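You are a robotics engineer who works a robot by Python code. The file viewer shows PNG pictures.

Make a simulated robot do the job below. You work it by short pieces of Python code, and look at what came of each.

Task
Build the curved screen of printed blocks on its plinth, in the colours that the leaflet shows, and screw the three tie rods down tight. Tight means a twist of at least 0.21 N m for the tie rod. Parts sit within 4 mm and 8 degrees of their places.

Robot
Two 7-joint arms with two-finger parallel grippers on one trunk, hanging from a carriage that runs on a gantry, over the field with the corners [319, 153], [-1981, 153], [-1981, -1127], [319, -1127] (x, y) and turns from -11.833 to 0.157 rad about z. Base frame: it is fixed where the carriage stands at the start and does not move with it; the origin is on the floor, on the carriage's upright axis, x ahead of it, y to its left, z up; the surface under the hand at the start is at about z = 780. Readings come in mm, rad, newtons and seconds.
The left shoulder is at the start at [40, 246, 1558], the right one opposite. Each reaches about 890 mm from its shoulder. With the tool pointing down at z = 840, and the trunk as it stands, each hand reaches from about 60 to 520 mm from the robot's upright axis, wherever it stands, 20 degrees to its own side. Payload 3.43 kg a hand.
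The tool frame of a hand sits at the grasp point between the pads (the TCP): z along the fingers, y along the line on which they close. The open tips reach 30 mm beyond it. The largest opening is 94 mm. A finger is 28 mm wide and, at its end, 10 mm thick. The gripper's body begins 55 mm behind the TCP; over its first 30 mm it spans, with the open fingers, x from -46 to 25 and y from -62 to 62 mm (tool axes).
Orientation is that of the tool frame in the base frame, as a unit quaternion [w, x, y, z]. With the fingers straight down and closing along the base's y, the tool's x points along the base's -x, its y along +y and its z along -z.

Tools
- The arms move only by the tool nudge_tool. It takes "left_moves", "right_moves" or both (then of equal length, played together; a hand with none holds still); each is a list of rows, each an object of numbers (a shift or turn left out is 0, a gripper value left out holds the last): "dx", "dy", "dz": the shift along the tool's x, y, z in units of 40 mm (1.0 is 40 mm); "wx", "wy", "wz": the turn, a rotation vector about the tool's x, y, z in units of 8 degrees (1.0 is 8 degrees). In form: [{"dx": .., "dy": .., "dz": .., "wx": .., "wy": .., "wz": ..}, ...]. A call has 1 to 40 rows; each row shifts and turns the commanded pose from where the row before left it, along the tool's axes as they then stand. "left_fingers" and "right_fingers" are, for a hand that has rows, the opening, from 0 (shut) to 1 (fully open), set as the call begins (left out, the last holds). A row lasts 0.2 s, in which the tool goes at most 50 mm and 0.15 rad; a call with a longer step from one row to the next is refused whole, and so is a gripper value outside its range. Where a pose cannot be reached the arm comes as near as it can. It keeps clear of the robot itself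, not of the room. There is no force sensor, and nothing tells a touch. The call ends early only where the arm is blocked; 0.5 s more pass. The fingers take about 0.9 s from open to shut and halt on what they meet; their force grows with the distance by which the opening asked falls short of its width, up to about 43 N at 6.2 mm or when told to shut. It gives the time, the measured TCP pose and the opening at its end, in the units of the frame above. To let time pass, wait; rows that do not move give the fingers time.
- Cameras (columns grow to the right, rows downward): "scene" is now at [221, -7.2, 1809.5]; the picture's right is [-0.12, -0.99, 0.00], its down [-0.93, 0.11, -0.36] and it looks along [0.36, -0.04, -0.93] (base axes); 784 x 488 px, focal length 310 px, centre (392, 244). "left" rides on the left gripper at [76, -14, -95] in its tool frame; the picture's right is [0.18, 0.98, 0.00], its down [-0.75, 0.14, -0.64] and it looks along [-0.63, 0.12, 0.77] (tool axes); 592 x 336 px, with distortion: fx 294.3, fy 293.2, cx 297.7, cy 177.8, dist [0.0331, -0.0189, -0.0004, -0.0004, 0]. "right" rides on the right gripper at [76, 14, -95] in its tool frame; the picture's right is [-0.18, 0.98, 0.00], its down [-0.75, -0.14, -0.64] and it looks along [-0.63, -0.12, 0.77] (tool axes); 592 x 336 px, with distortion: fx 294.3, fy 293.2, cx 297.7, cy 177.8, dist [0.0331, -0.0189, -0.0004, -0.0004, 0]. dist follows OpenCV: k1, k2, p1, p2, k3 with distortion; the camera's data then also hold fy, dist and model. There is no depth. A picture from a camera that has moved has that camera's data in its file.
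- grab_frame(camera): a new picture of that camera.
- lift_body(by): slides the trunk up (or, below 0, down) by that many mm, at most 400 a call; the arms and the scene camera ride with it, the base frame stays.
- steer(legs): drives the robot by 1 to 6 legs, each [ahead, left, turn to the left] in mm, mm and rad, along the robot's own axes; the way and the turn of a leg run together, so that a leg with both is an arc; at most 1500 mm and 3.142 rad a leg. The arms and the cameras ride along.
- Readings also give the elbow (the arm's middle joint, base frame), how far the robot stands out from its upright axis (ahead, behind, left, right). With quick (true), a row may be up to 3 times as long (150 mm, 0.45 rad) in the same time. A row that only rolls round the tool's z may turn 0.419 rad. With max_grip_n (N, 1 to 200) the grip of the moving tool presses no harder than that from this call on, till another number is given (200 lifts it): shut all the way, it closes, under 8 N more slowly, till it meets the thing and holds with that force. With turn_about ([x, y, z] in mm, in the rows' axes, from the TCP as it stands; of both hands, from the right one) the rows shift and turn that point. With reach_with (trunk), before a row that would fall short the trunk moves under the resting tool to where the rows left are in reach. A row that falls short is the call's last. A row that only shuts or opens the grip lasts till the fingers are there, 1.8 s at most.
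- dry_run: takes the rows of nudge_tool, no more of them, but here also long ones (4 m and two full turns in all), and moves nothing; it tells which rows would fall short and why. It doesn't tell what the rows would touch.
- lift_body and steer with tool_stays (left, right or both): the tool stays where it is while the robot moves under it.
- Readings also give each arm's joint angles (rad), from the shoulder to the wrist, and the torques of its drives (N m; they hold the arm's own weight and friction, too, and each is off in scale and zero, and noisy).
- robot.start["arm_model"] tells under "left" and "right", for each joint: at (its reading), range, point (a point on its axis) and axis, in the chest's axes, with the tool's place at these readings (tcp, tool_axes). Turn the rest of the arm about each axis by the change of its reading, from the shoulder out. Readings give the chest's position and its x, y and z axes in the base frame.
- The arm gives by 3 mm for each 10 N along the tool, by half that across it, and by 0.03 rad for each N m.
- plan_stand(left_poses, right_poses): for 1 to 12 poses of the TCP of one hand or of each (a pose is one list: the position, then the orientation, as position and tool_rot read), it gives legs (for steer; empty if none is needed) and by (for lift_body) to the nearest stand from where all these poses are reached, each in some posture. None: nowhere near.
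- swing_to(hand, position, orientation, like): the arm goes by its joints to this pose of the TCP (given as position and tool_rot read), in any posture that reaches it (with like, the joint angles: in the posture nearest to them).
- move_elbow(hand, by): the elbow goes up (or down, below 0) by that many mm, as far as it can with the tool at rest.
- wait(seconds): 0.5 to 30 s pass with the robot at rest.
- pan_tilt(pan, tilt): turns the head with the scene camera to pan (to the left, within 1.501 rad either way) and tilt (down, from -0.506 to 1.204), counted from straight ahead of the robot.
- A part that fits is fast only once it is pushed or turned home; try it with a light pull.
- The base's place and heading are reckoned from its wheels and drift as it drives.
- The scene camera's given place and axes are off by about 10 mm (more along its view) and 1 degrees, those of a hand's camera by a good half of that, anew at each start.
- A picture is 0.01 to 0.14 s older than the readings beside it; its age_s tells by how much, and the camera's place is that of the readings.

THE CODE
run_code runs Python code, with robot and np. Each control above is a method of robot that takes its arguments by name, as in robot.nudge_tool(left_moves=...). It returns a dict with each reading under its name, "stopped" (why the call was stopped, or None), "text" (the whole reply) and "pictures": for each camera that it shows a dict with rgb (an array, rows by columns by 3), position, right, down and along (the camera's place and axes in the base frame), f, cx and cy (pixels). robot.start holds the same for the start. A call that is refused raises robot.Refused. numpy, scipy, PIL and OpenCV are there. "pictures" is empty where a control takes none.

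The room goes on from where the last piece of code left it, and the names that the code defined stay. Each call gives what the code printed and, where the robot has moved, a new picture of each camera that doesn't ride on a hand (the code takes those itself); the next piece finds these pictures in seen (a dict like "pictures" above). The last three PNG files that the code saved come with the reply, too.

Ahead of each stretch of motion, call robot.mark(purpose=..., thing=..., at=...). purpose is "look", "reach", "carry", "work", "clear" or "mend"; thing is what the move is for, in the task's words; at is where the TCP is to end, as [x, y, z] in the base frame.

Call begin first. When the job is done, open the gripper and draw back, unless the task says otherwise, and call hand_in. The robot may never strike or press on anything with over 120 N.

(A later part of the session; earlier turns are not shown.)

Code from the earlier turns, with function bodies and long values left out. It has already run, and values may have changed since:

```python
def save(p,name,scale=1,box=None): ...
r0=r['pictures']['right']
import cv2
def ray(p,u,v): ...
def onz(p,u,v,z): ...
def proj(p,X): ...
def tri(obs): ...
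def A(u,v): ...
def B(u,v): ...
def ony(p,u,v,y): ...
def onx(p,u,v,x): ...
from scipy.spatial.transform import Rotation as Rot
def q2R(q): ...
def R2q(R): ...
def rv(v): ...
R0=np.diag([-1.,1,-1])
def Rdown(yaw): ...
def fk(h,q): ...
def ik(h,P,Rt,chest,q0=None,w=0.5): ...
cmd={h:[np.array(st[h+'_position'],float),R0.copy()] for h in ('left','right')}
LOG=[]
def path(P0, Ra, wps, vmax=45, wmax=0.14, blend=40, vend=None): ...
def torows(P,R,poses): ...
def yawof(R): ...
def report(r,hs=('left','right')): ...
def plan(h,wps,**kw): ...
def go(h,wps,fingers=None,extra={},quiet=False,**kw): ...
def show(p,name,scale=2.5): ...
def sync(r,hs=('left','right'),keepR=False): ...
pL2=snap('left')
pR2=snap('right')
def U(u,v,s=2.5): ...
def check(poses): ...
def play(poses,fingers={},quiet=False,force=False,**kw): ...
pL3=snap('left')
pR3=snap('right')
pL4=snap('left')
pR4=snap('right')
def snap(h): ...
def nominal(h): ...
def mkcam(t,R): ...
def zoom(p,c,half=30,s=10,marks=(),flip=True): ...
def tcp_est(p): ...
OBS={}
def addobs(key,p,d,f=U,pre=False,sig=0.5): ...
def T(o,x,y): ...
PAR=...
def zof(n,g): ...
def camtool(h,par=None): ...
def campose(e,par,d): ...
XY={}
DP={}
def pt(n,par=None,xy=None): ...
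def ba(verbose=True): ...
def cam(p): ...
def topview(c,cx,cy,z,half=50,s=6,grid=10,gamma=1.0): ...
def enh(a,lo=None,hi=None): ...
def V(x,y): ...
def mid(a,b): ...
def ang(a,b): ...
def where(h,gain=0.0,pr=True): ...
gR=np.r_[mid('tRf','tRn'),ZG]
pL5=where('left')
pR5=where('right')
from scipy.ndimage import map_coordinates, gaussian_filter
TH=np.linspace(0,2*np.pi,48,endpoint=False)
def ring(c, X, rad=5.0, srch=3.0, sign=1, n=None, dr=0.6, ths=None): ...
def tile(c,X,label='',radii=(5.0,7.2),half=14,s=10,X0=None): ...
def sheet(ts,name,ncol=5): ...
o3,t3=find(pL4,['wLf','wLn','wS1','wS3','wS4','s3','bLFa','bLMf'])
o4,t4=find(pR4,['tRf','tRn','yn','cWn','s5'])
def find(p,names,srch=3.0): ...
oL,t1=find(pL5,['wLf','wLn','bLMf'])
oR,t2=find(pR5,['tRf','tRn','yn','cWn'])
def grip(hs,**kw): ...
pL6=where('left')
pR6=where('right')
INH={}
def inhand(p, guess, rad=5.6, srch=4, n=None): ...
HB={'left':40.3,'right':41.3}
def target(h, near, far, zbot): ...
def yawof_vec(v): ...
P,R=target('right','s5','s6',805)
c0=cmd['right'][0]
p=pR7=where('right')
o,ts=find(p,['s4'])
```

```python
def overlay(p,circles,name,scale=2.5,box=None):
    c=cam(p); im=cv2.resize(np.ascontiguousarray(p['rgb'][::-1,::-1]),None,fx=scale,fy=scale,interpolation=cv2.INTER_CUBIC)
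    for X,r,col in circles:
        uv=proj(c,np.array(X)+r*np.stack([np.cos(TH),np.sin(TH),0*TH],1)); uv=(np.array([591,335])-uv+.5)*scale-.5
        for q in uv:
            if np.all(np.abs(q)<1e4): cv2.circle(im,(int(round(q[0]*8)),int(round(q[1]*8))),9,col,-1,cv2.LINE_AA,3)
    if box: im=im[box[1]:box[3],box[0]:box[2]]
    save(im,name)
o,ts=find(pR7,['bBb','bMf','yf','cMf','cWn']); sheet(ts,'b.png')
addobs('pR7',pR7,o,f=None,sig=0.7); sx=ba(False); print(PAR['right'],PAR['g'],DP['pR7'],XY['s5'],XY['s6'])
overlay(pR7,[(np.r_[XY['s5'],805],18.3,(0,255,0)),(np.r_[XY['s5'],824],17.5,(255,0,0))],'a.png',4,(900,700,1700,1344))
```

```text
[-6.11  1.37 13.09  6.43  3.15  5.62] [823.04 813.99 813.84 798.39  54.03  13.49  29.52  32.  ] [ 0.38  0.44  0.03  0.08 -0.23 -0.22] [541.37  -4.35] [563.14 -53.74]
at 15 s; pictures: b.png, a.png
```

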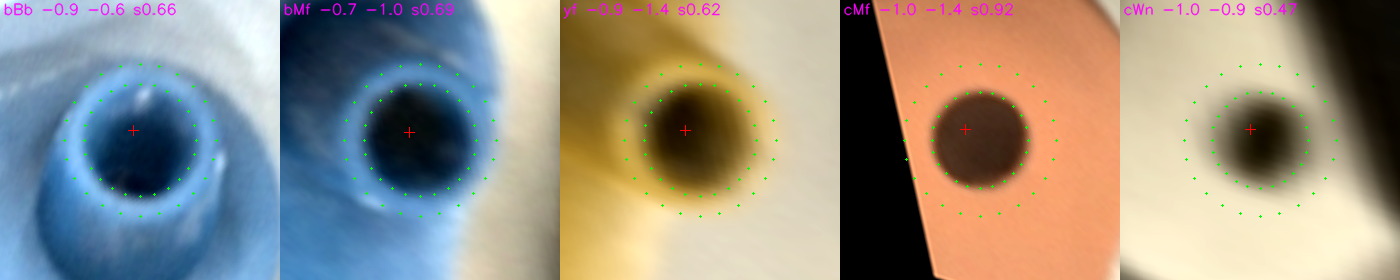

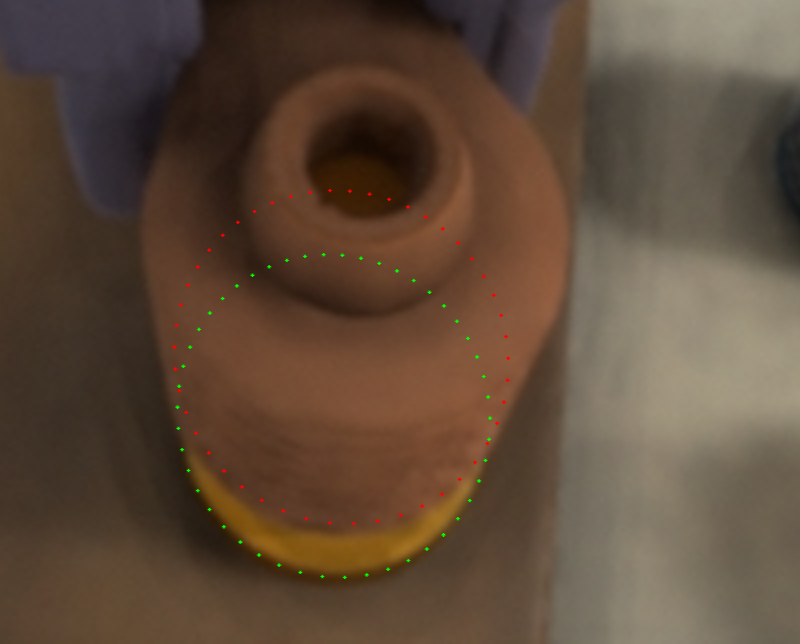

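```python
def setcmd(h,P,R,gain=1.0):
    cmd[h]=[cmd[h][0]+gain*(P-cmd[h][0]),rv(gain*Rot.from_matrix(R@cmd[h][1].T).as_rotvec())@cmd[h][1]]
Pe,Re=OBS['pR7']['tcp']; setcmd('right',Pe+DP['pR7'][:3],rv(DP['pR7'][3:]/1000)@Re)
P,R=target('right','s5','s6',805)
robot.mark(purpose='carry',thing='terracotta block onto studs 5 and 6',at=P.tolist())
r=play({'right':[(P+[0,0,12],R),(P+[0,0,6],R),(P+[0,0,1],R),(P+[0,0,-3],R)]})
print(r['right_joint torques'],LOG[-2][0]['right_joint torques'])
p=pR8=where('right'); show(p,'a.png',2)
o,ts=inhand(p,INH['right']); print(o); o2,t2=find(p,['bBb','bMf','yf']); sheet(ts+t2,'b.png')
```

```text
right pos [552.6 -29.4 849.5] d [ 0.02 -0.5   6.2 ] drot(deg) [ 0.    0.   -0.16] yaw -66.5 w 25.1 elb [243.1, -190.6, 1115.2] q [0.07, -0.12, -0.555, 1.321, 0.482, -1.429, 1.248]
 t 15.8 chest [153.9, 0.2, 1447.1] stopped None
[7.85, -6.86, 0.64, 5.12, -0.03, 0.96, 0.19] [9.6, -7.76, 0.5, 8.37, -0.02, -0.05, 0.02]
right est [552.92 -29.47 848.9 ] d [ 0.34 -0.56  5.6 ] drot [-0.04 -0.01 -0.12] w 25.1
[[ 26.7   -0.7   -1.53]
 [-27.6   -0.2   -1.53]]
at 16 s; pictures: scene, a.png, b.png
```

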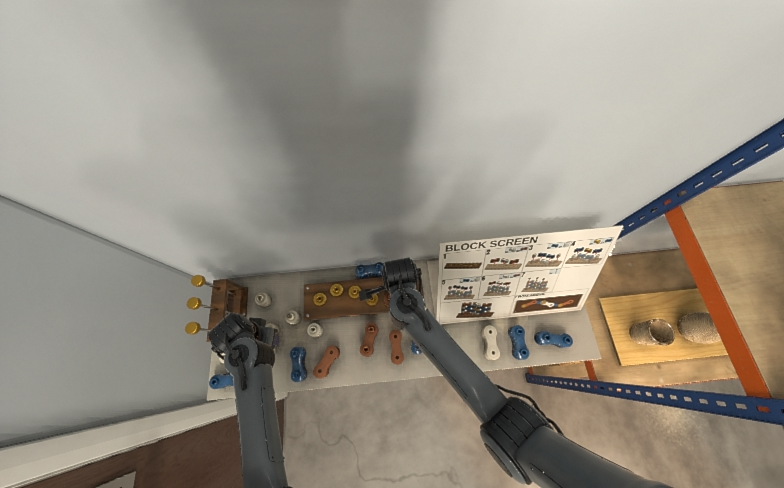

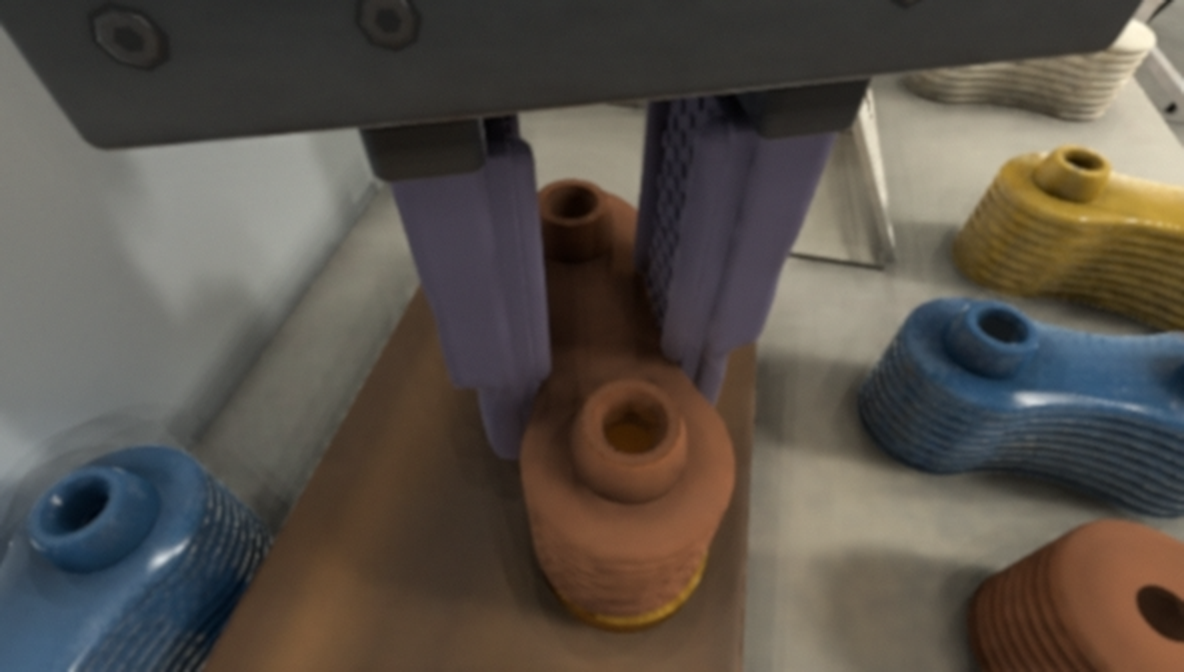

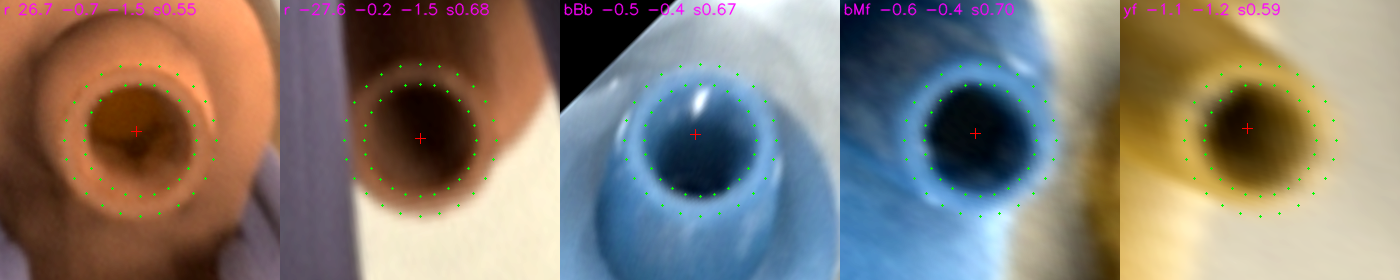

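```python
addobs('pR8',pR8,o2,f=None,sig=0.7); sx=ba(False); print(PAR['right'],PAR['g'],DP['pR8'])
cs=[]
for n in ('bMf','yf','cMf','bBb'):
    cs+=[(np.r_[XY[n],780],17.8,(0,255,0)),(np.r_[XY[n],776],17.8,(255,0,0)),(np.r_[XY[n],814],17.8,(255,255,0))]
overlay(pR8,cs,'a.png',4,(1600,250,2368,1344))
cs=[]
for n in ('wS1','wS4','wLn','bLMf'):
    cs+=[(np.r_[XY[n],780],17.8,(0,255,0)),(np.r_[XY[n],776],17.8,(255,0,0)),(np.r_[XY[n],814],17.8,(255,255,0))]
for n in ('s1','s2'):
    cs+=[(np.r_[XY[n],805],18.3,(0,255,0)),(np.r_[XY[n],798],18.3,(255,0,0))]
overlay(pL5,cs,'b.png',4,(850,50,2368,1250))
overlay(pR8,[(np.r_[XY['s5'],805],18.3,(0,255,0))],'c.png',8,(2000,1900,3100,2688))
```

```text
[-6.12  1.34 13.04  6.2   3.53  5.5 ] [823.18 814.11 813.98 798.53  54.01  13.49  29.52  32.  ] [ 0.32  0.22 -0.1   0.19 -0.21  0.09]
at 16 s; pictures: a.png, b.png, c.png
```

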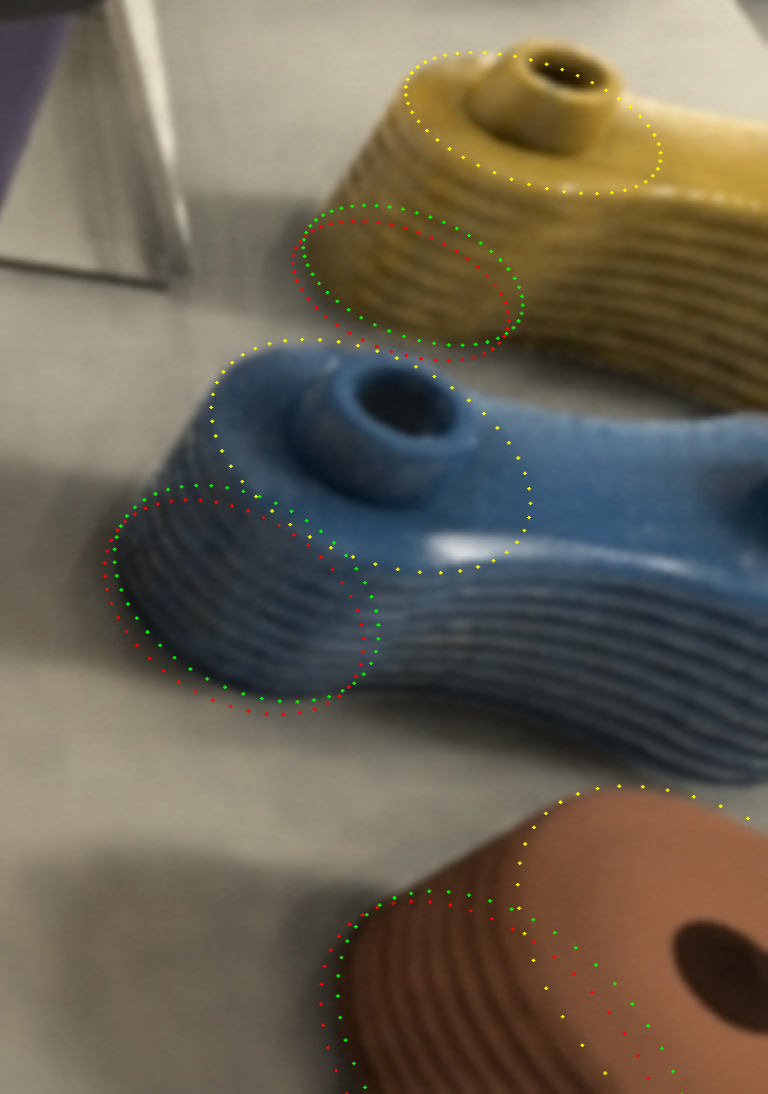

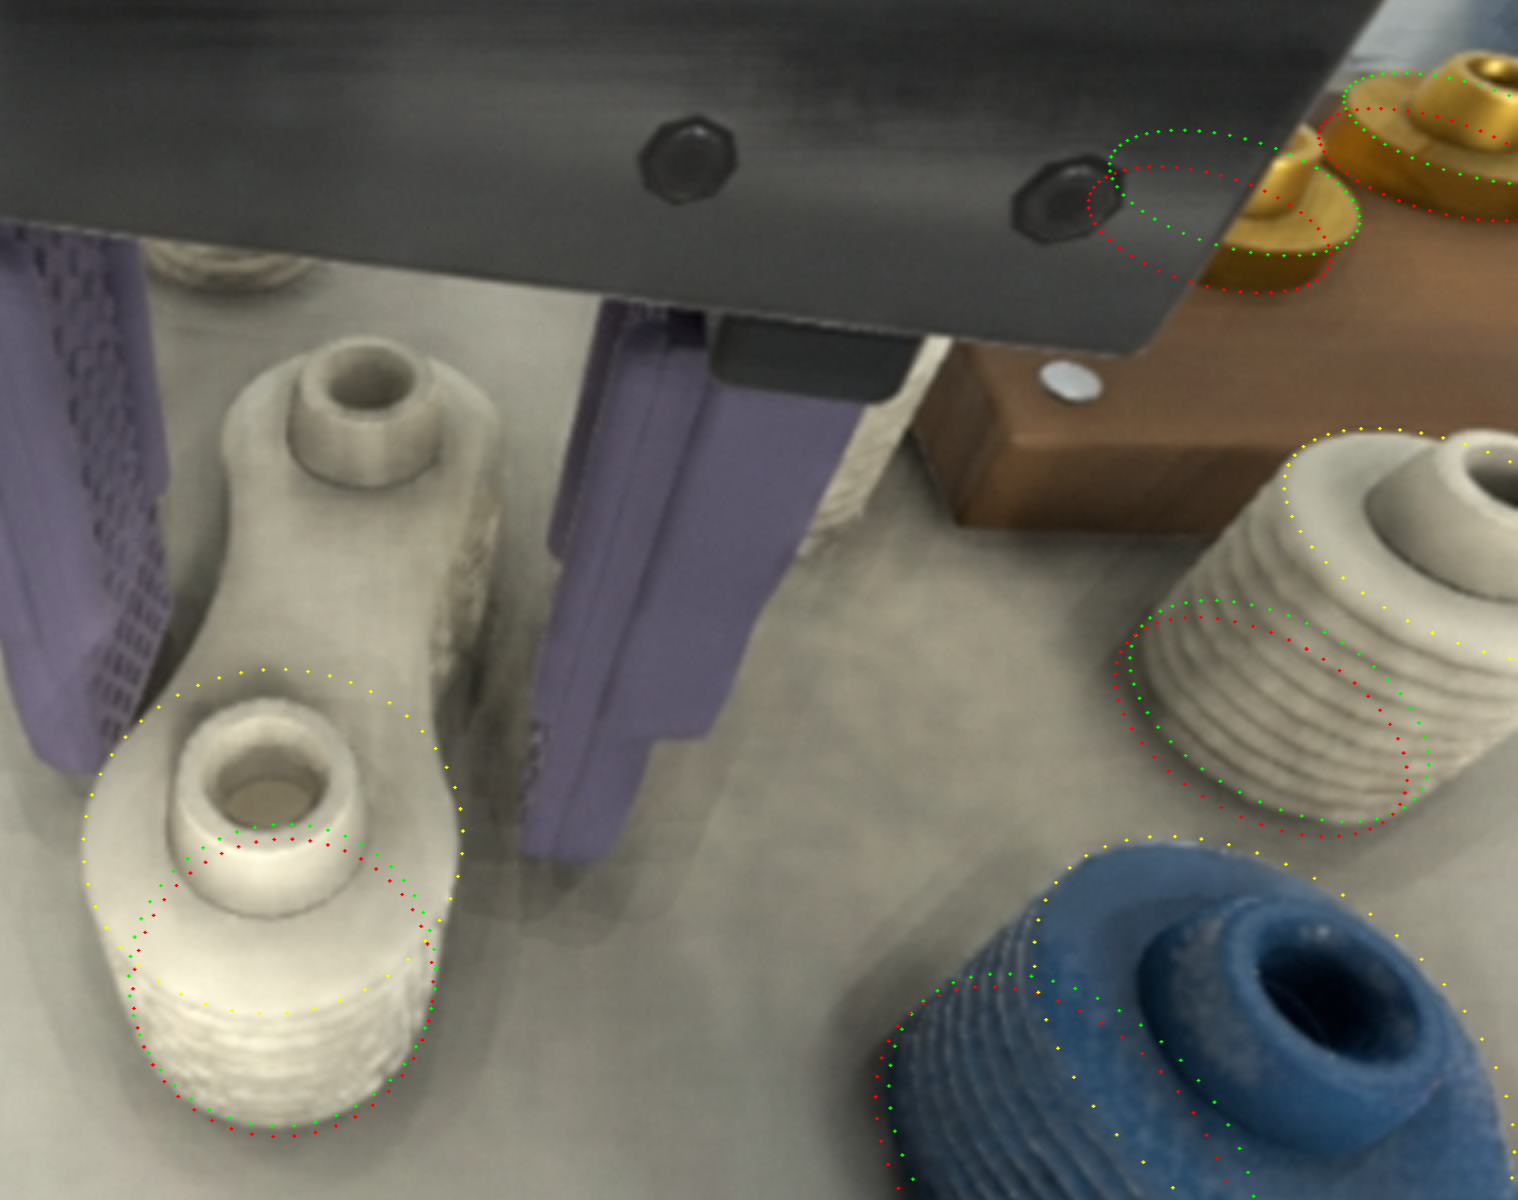

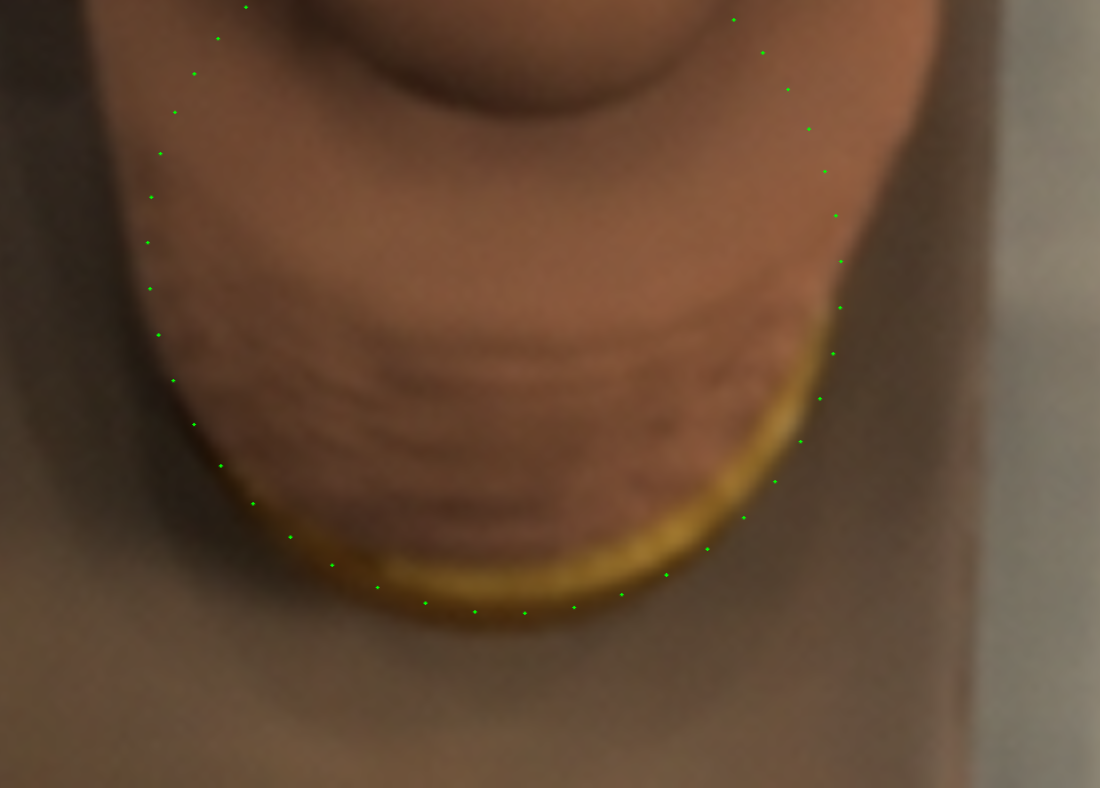

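```python
def tcp_ba(k):
    P,R=OBS[k]['tcp']; return P+DP[k][:3],rv(DP[k][3:]/1000)@R
Pe,Re=tcp_ba('pR8')
for n in ('s5','s6'): print(n,Re.T@(pt(n)-Pe))
def jac(h,r):
    q=r[h+'_joint angles']; p0,Ra,_=fk(h,q); J=np.zeros((6,7))
    for i in range(7):
        q2=np.array(q,float); q2[i]+=1e-4; p,R,_=fk(h,q2); J[:3,i]=(p-p0)/1e-4/1000; J[3:,i]=Rot.from_matrix(R@Ra.T).as_rotvec()/1e-4
    return J,Ra
def wrench(h,r1,r0):
    J,R=jac(h,r1); dt=np.array(r1[h+'_joint torques'])-np.array(r0[h+'_joint torques'])
    Wt=np.diag(1/np.array([.8,.8,.4,.5,.1,.1,.08])); w=np.linalg.lstsq(Wt@J.T,Wt@dt,rcond=None)[0]
    return w[:3],R.T@w[:3],R.T@w[3:]
print(wrench('right',LOG[-1][0],LOG[-2][0]))
c=cam(pR8); th=np.radians(np.linspace(114-55,114+55,30))
print(ring(c,np.r_[XY['s5'],805],18.0,2,sign=-1,ths=th),XY['s5'])
c=cam(pR7); print(ring(c,np.r_[XY['s5'],805],18.0,2,sign=-1,ths=th))
ts=[]
for p in (pL2,pL3,pL4,r0,pR2,pR3,pR4):
    c=cam(p)
    for i in range(1,7):
        n='s%d'%i
        if any(n in e['pts'] and e['p'] is p for e in OBS.values()):
            X0=np.r_[XY[n],805]; ts.append(tile(c,X0,'%d %s'%(p['id'],n),(18,),24,5))
sheet(ts,'a.png',6)
```

```text
s5 [27.64 -1.13 34.81]
s6 [-26.32  -0.92  34.84]
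(array([  4.65,   3.28, -13.01]), array([ 1.18,  5.58, 13.01]), array([ 0.09, -0.51,  0.19]))
(array([541.46,  -4.48, 805.  ]), np.float64(0.6033371677961531)) [541.16  -4.38]
(array([541.36,  -4.48, 805.  ]), np.float64(0.699569888997021))
at 16 s; pictures: a.png
```

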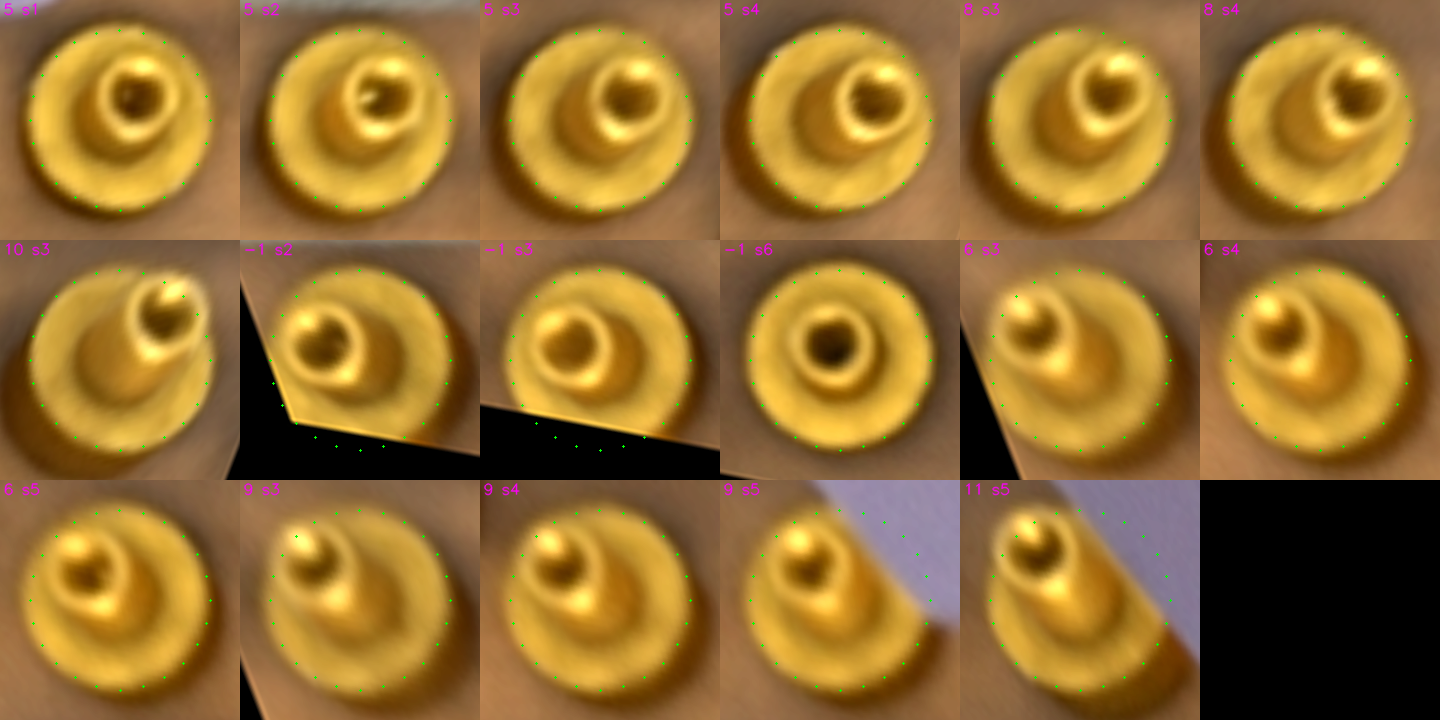

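```python
P0,R=cmd['right']; P1=P0+R@np.array([0.6,-1.0,0])
robot.mark(purpose='work',thing='press terracotta block home',at=(P1+[0,0,3]).tolist())
r=play({'right':[(P1+[0,0,-1],R),(P1+[0,0,-3],R)]})
print(wrench('right',LOG[-1][0],LOG[-3][0]))
p=pR9=where('right')
o,ts=inhand(p,INH['right']); print(o); o2,t2=find(p,['bBb','bMf','yf']); sheet(ts+t2,'b.png')
addobs('pR9',pR9,o2,f=None,sig=0.7); sx=ba(False); print(tcp_ba('pR8')[0],tcp_ba('pR9')[0])
overlay(pR9,[(np.r_[XY['s5'],805.5],18.3,(0,255,0))],'c.png',4,(900,700,1700,1344))
```

```text
right pos [552.6 -29.4 849.5] d [ 1.18 -0.64  9.2 ] drot(deg) [-0.16 -0.03 -0.16] yaw -66.5 w 25.1 elb [246.3, -189.6, 1112.8] q [0.07, -0.12, -0.559, 1.321, 0.485, -1.429, 1.25]
 t 16.4 chest [154.2, -0.0, 1447.0] stopped None
(array([  0.72,   5.03, -17.76]), array([ 4.37,  2.66, 17.75]), array([-0.4 , -1.66,  0.09]))
right est [552.89 -29.24 848.92] d [ 1.47 -0.48  8.62] drot [-0.13 -0.05 -0.15] w 25.1
[[ 26.6   -0.8   -1.53]
 [-27.8   -0.2   -1.53]]
[553.15 -29.26 848.85] [553.09 -29.18 848.78]
at 16 s; pictures: scene, b.png, c.png
```

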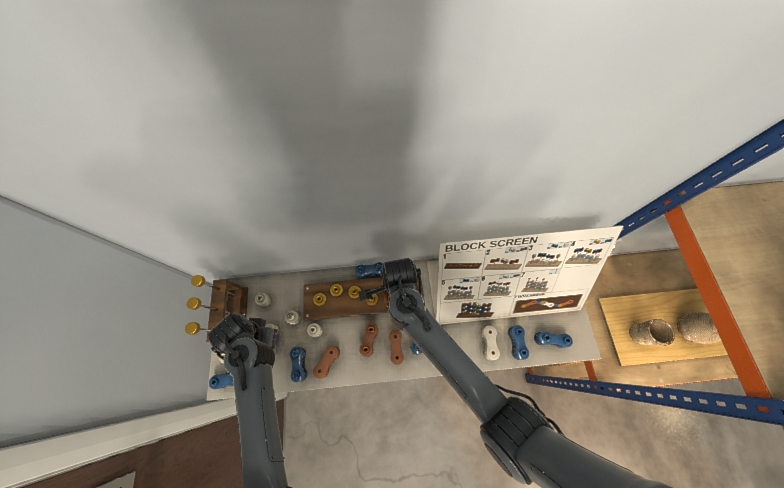

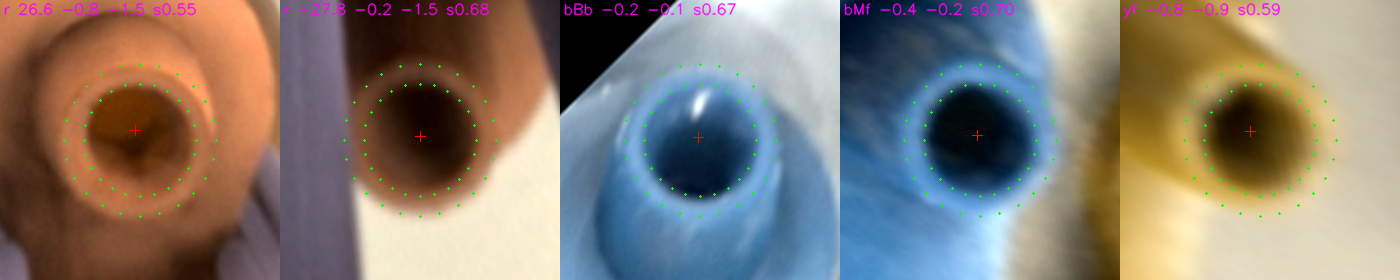

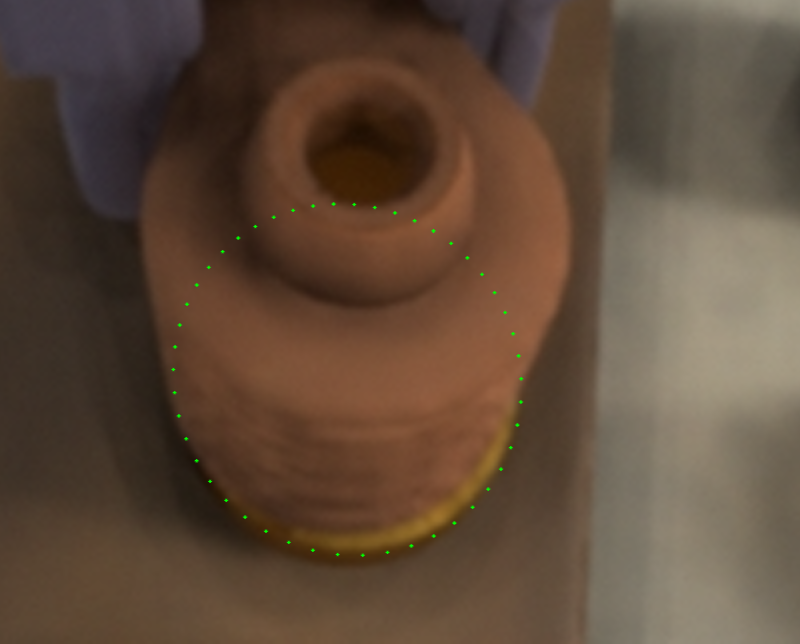

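```python
P0,R=cmd['right']; P1=np.r_[P0[:2],852.5]
robot.mark(purpose='work',thing='light pull on terracotta block',at=P1.tolist())
r=play({'right':[(P1+[0,0,-5],R),(P1,R)]})
print(wrench('right',LOG[-1][0],LOG[-4][0]))
p=pR10=where('right')
o,ts=inhand(p,INH['right']); print(o); o2,t2=find(p,['bBb','bMf','yf'])
addobs('pR10',pR10,o2,f=None,sig=0.7); sx=ba(False); print(tcp_ba('pR10')[0])
overlay(pR10,[(np.r_[XY['s5'],805.5],18.3,(0,255,0))],'c.png',4,(900,700,1700,1344))
```

```text
right pos [551.9 -29.9 854.3] d [ 0.48 -1.14  1.8 ] drot(deg) [ 0.13 -0.22 -0.16] yaw -66.5 w 25.1 elb [243.3, -190.6, 1112.9] q [0.061, -0.11, -0.565, 1.353, 0.492, -1.445, 1.246]
 t 17.1 chest [154.2, 0.5, 1446.5] stopped None
(array([-8.98, -3.29,  6.98]), array([ 0.54, -9.53, -7.02]), array([-1.4 , -0.45, -0.05]))
right est [550.88 -29.94 853.94] d [-0.54 -1.18  1.44] drot [ 0.16 -0.23 -0.09] w 25.1
[[ 26.5   -0.8   -1.53]
 [-27.8   -0.1   -1.53]]
[550.98 -29.69 852.77]
at 17 s; pictures: scene, c.png
```

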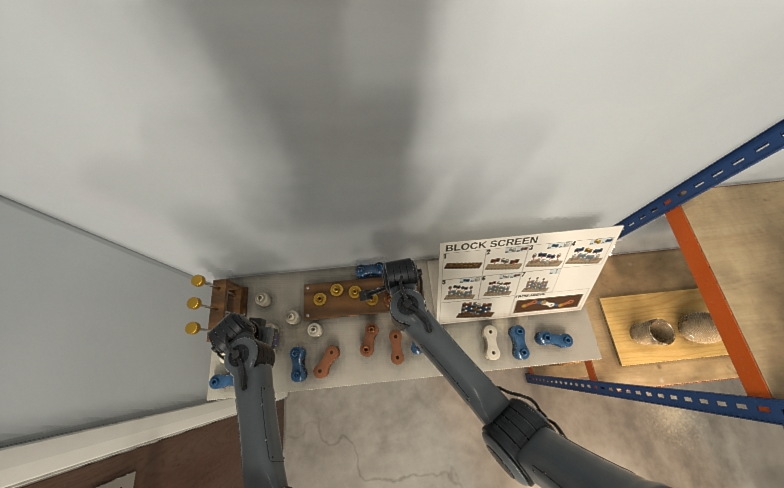

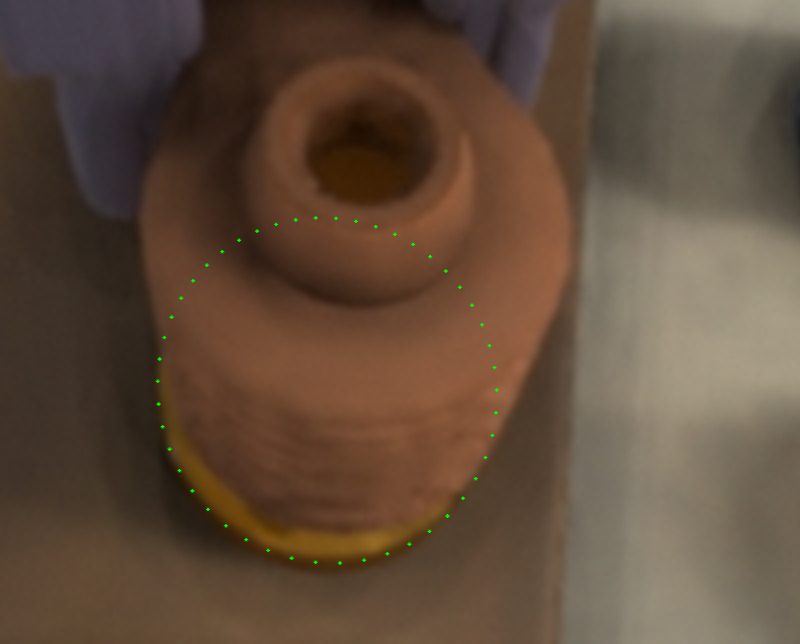

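```python
P0,R=cmd['right']; P1=np.array([552.4,-28.2,843.])
robot.mark(purpose='work',thing='press terracotta block home',at=[552.2,-28.5,847])
r=play({'right':[(P1+[0,0,9],R),(P1+[0,0,5],R),(P1,R)]})
print(wrench('right',LOG[-1][0],LOG[-5][0]))
p=pR11=where('right')
o,ts=inhand(p,INH['right']); print(o); o2,t2=find(p,['bBb','bMf','yf'])
addobs('pR11',pR11,o2,f=None,sig=0.7); sx=ba(False); print(tcp_ba('pR11')[0],tcp_ba('pR9')[0],tcp_ba('pR5')[0])
overlay(pR11,[(np.r_[XY['s5'],805.5],18.3,(0,255,0))],'c.png',4,(900,700,1700,1344))
```

```text
right pos [552.8 -29.8 849. ] d [ 0.4 -1.6  6. ] drot(deg) [-0.16 -0.03 -0.26] yaw -66.6 w 25.1 elb [242.3, -187.6, 1116.4] q [0.07, -0.12, -0.559, 1.321, 0.489, -1.428, 1.248]
 t 18.0 chest [154.0, 0.2, 1447.2] stopped None
(array([ 0.04,  2.38, -8.74]), array([2.19, 0.98, 8.74]), array([-0.28, -1.53,  0.07]))
right est [552.65 -29.54 849.01] d [ 0.25 -1.34  6.01] drot [-0.15 -0.09 -0.26] w 25.1
[[ 26.5   -0.8   -1.53]
 [-27.8   -0.2   -1.53]]
[552.54 -29.4  848.97] [553.07 -29.26 848.97] [ 397.38 -200.13  820.7 ]
at 18 s; pictures: scene, c.png
```

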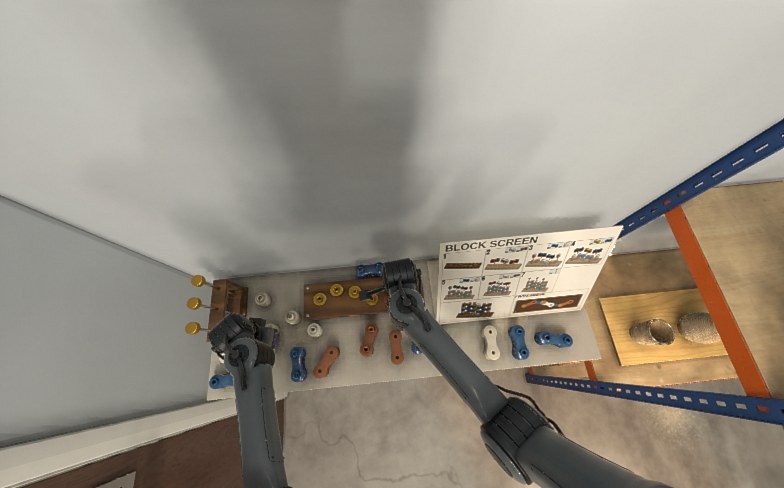

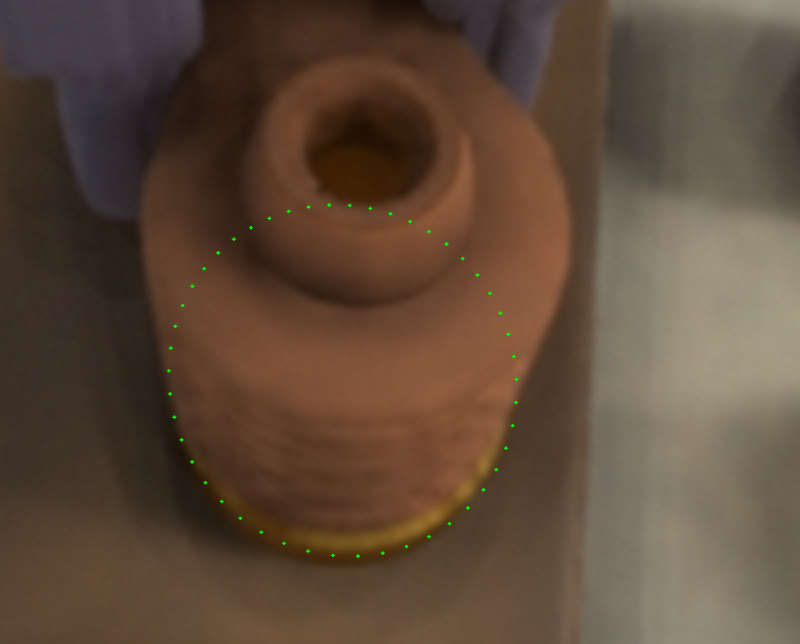

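```python
P0,R=cmd['right']; P1=np.r_[P0[:2],848.]
robot.mark(purpose='clear',thing='terracotta block',at=P1.tolist())
r=play({'right':[(P1,R),(P1,R)]},{'right':44})
p=pR12=where('right')
o,ts=inhand(p,INH['right']); print(o); o2,t2=find(p,['bBb','bMf'])
addobs('pR12',pR12,o2,f=None,sig=0.7); sx=ba(False); print(tcp_ba('pR12')[0])
for p in (pR11,pR12):
    c=cam(p)
    for n in ('s5','s6'):
        X,sc=ring(c,np.r_[XY[n],849],5.6,4); print(n,X,X[:2]-XY[n]); t2.append(tile(c,X,n,(5.6,7.6)))
sheet(t2,'b.png',6)
overlay(pR12,[(np.r_[XY['s5'],805.5],18.3,(0,255,0))],'c.png',4,(700,250,1900,1344))
```

```text
right pos [551.2 -28.6 849. ] d [-1.2 -0.4  1. ] drot(deg) [-0.16 -0.03 -0.16] yaw -66.5 w 44.2 elb [242.3, -187.6, 1116.4] q [0.068, -0.12, -0.56, 1.321, 0.489, -1.428, 1.248]
 t 18.8 chest [154.1, 0.4, 1446.7] stopped None
right est [551.02 -29.03 847.73] d [-1.38 -0.83 -0.27] drot [-0.12 -0.05 -0.17] w 44.2
[[ 25.4   -0.5   -1.53]
 [-29.8   -0.2   -1.53]]
[551.87 -28.98 847.96]
s5 [541.13  -6.12 849.  ] [ 0.2 -1.7]
s6 [563.7  -56.86 849.  ] [ 1.  -3.1]
s5 [541.33  -6.12 849.  ] [ 0.4 -1.7]
s6 [563.8  -57.06 849.  ] [ 1.1 -3.3]
at 19 s; pictures: scene, b.png, c.png
```

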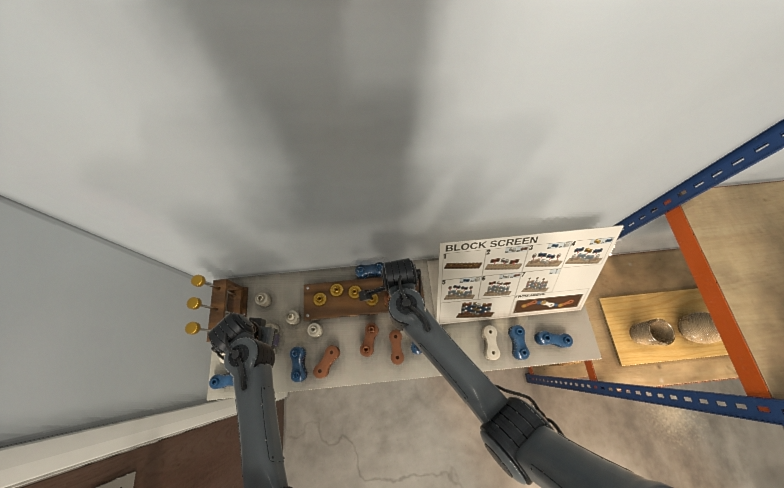

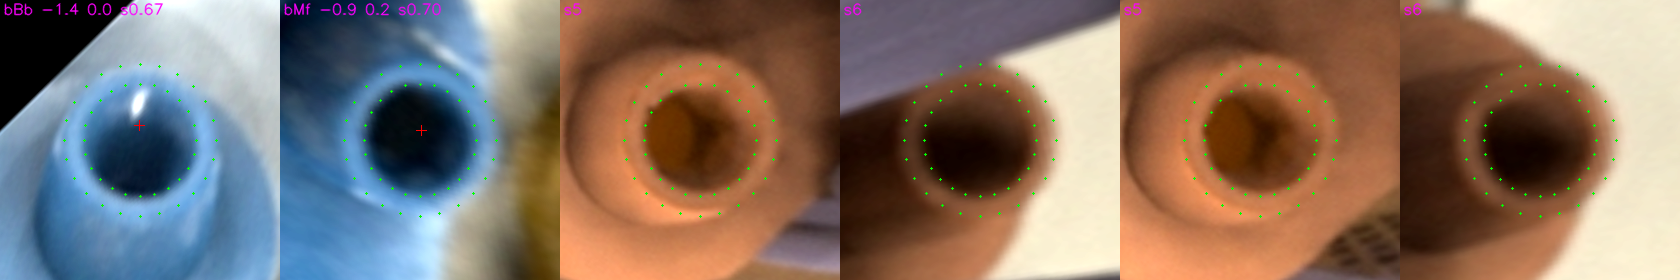

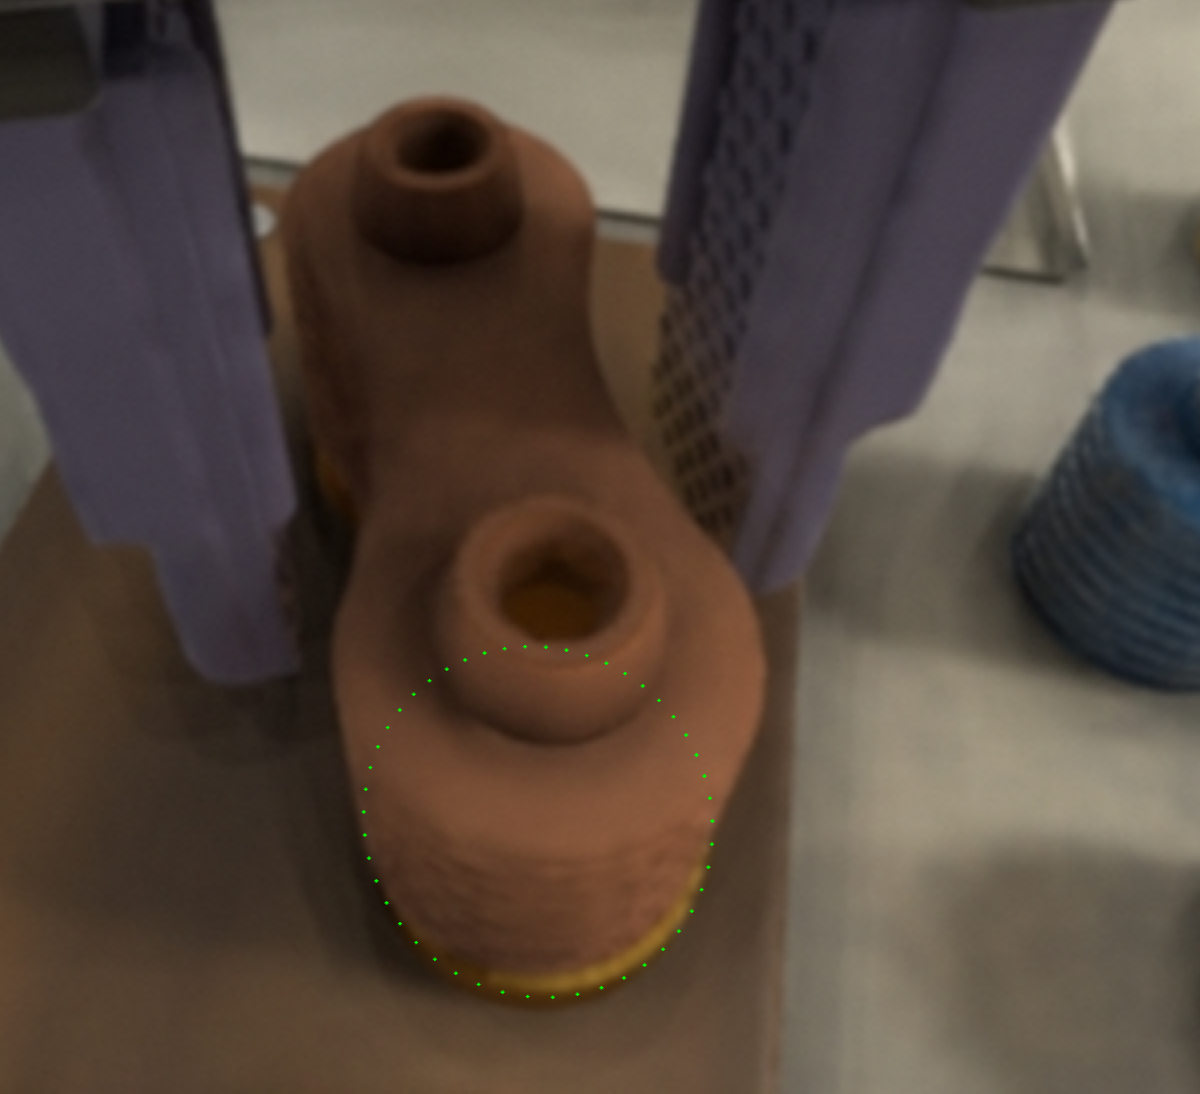

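```python
def vline(c,X,uvb):
    # height at which the vertical through X meets pixel uvb
    zs=np.arange(760,830,0.1); d=np.linalg.norm(proj(c,np.c_[np.tile(X[:2],(len(zs),1)),zs])-uvb,axis=1); return zs[d.argmin()].round(1),d.min().round(1)
c=cam(pL5)
f=lambda x,y:U(850+x,50+y,4)
X=onz(c,*f(1010,440),798); print(X,vline(c,X,f(958,524)))
a=np.ascontiguousarray(pL5['rgb'][::-1,::-1]); save(enh(a[10:160,430:592],20,220),'a.png',9)
a=np.ascontiguousarray(pR4['rgb'][::-1,::-1]); save(enh(a[110:230,0:130],10,200),'b.png',9)
a=np.ascontiguousarray(pL4['rgb'][::-1,::-1]); save(enh(a[120:260,470:592],10,220),'c.png',9)
```

```text
[513.35 247.15 798.  ] (np.float64(780.4), np.float64(0.2))
at 19 s; pictures: a.png, b.png, c.png
```

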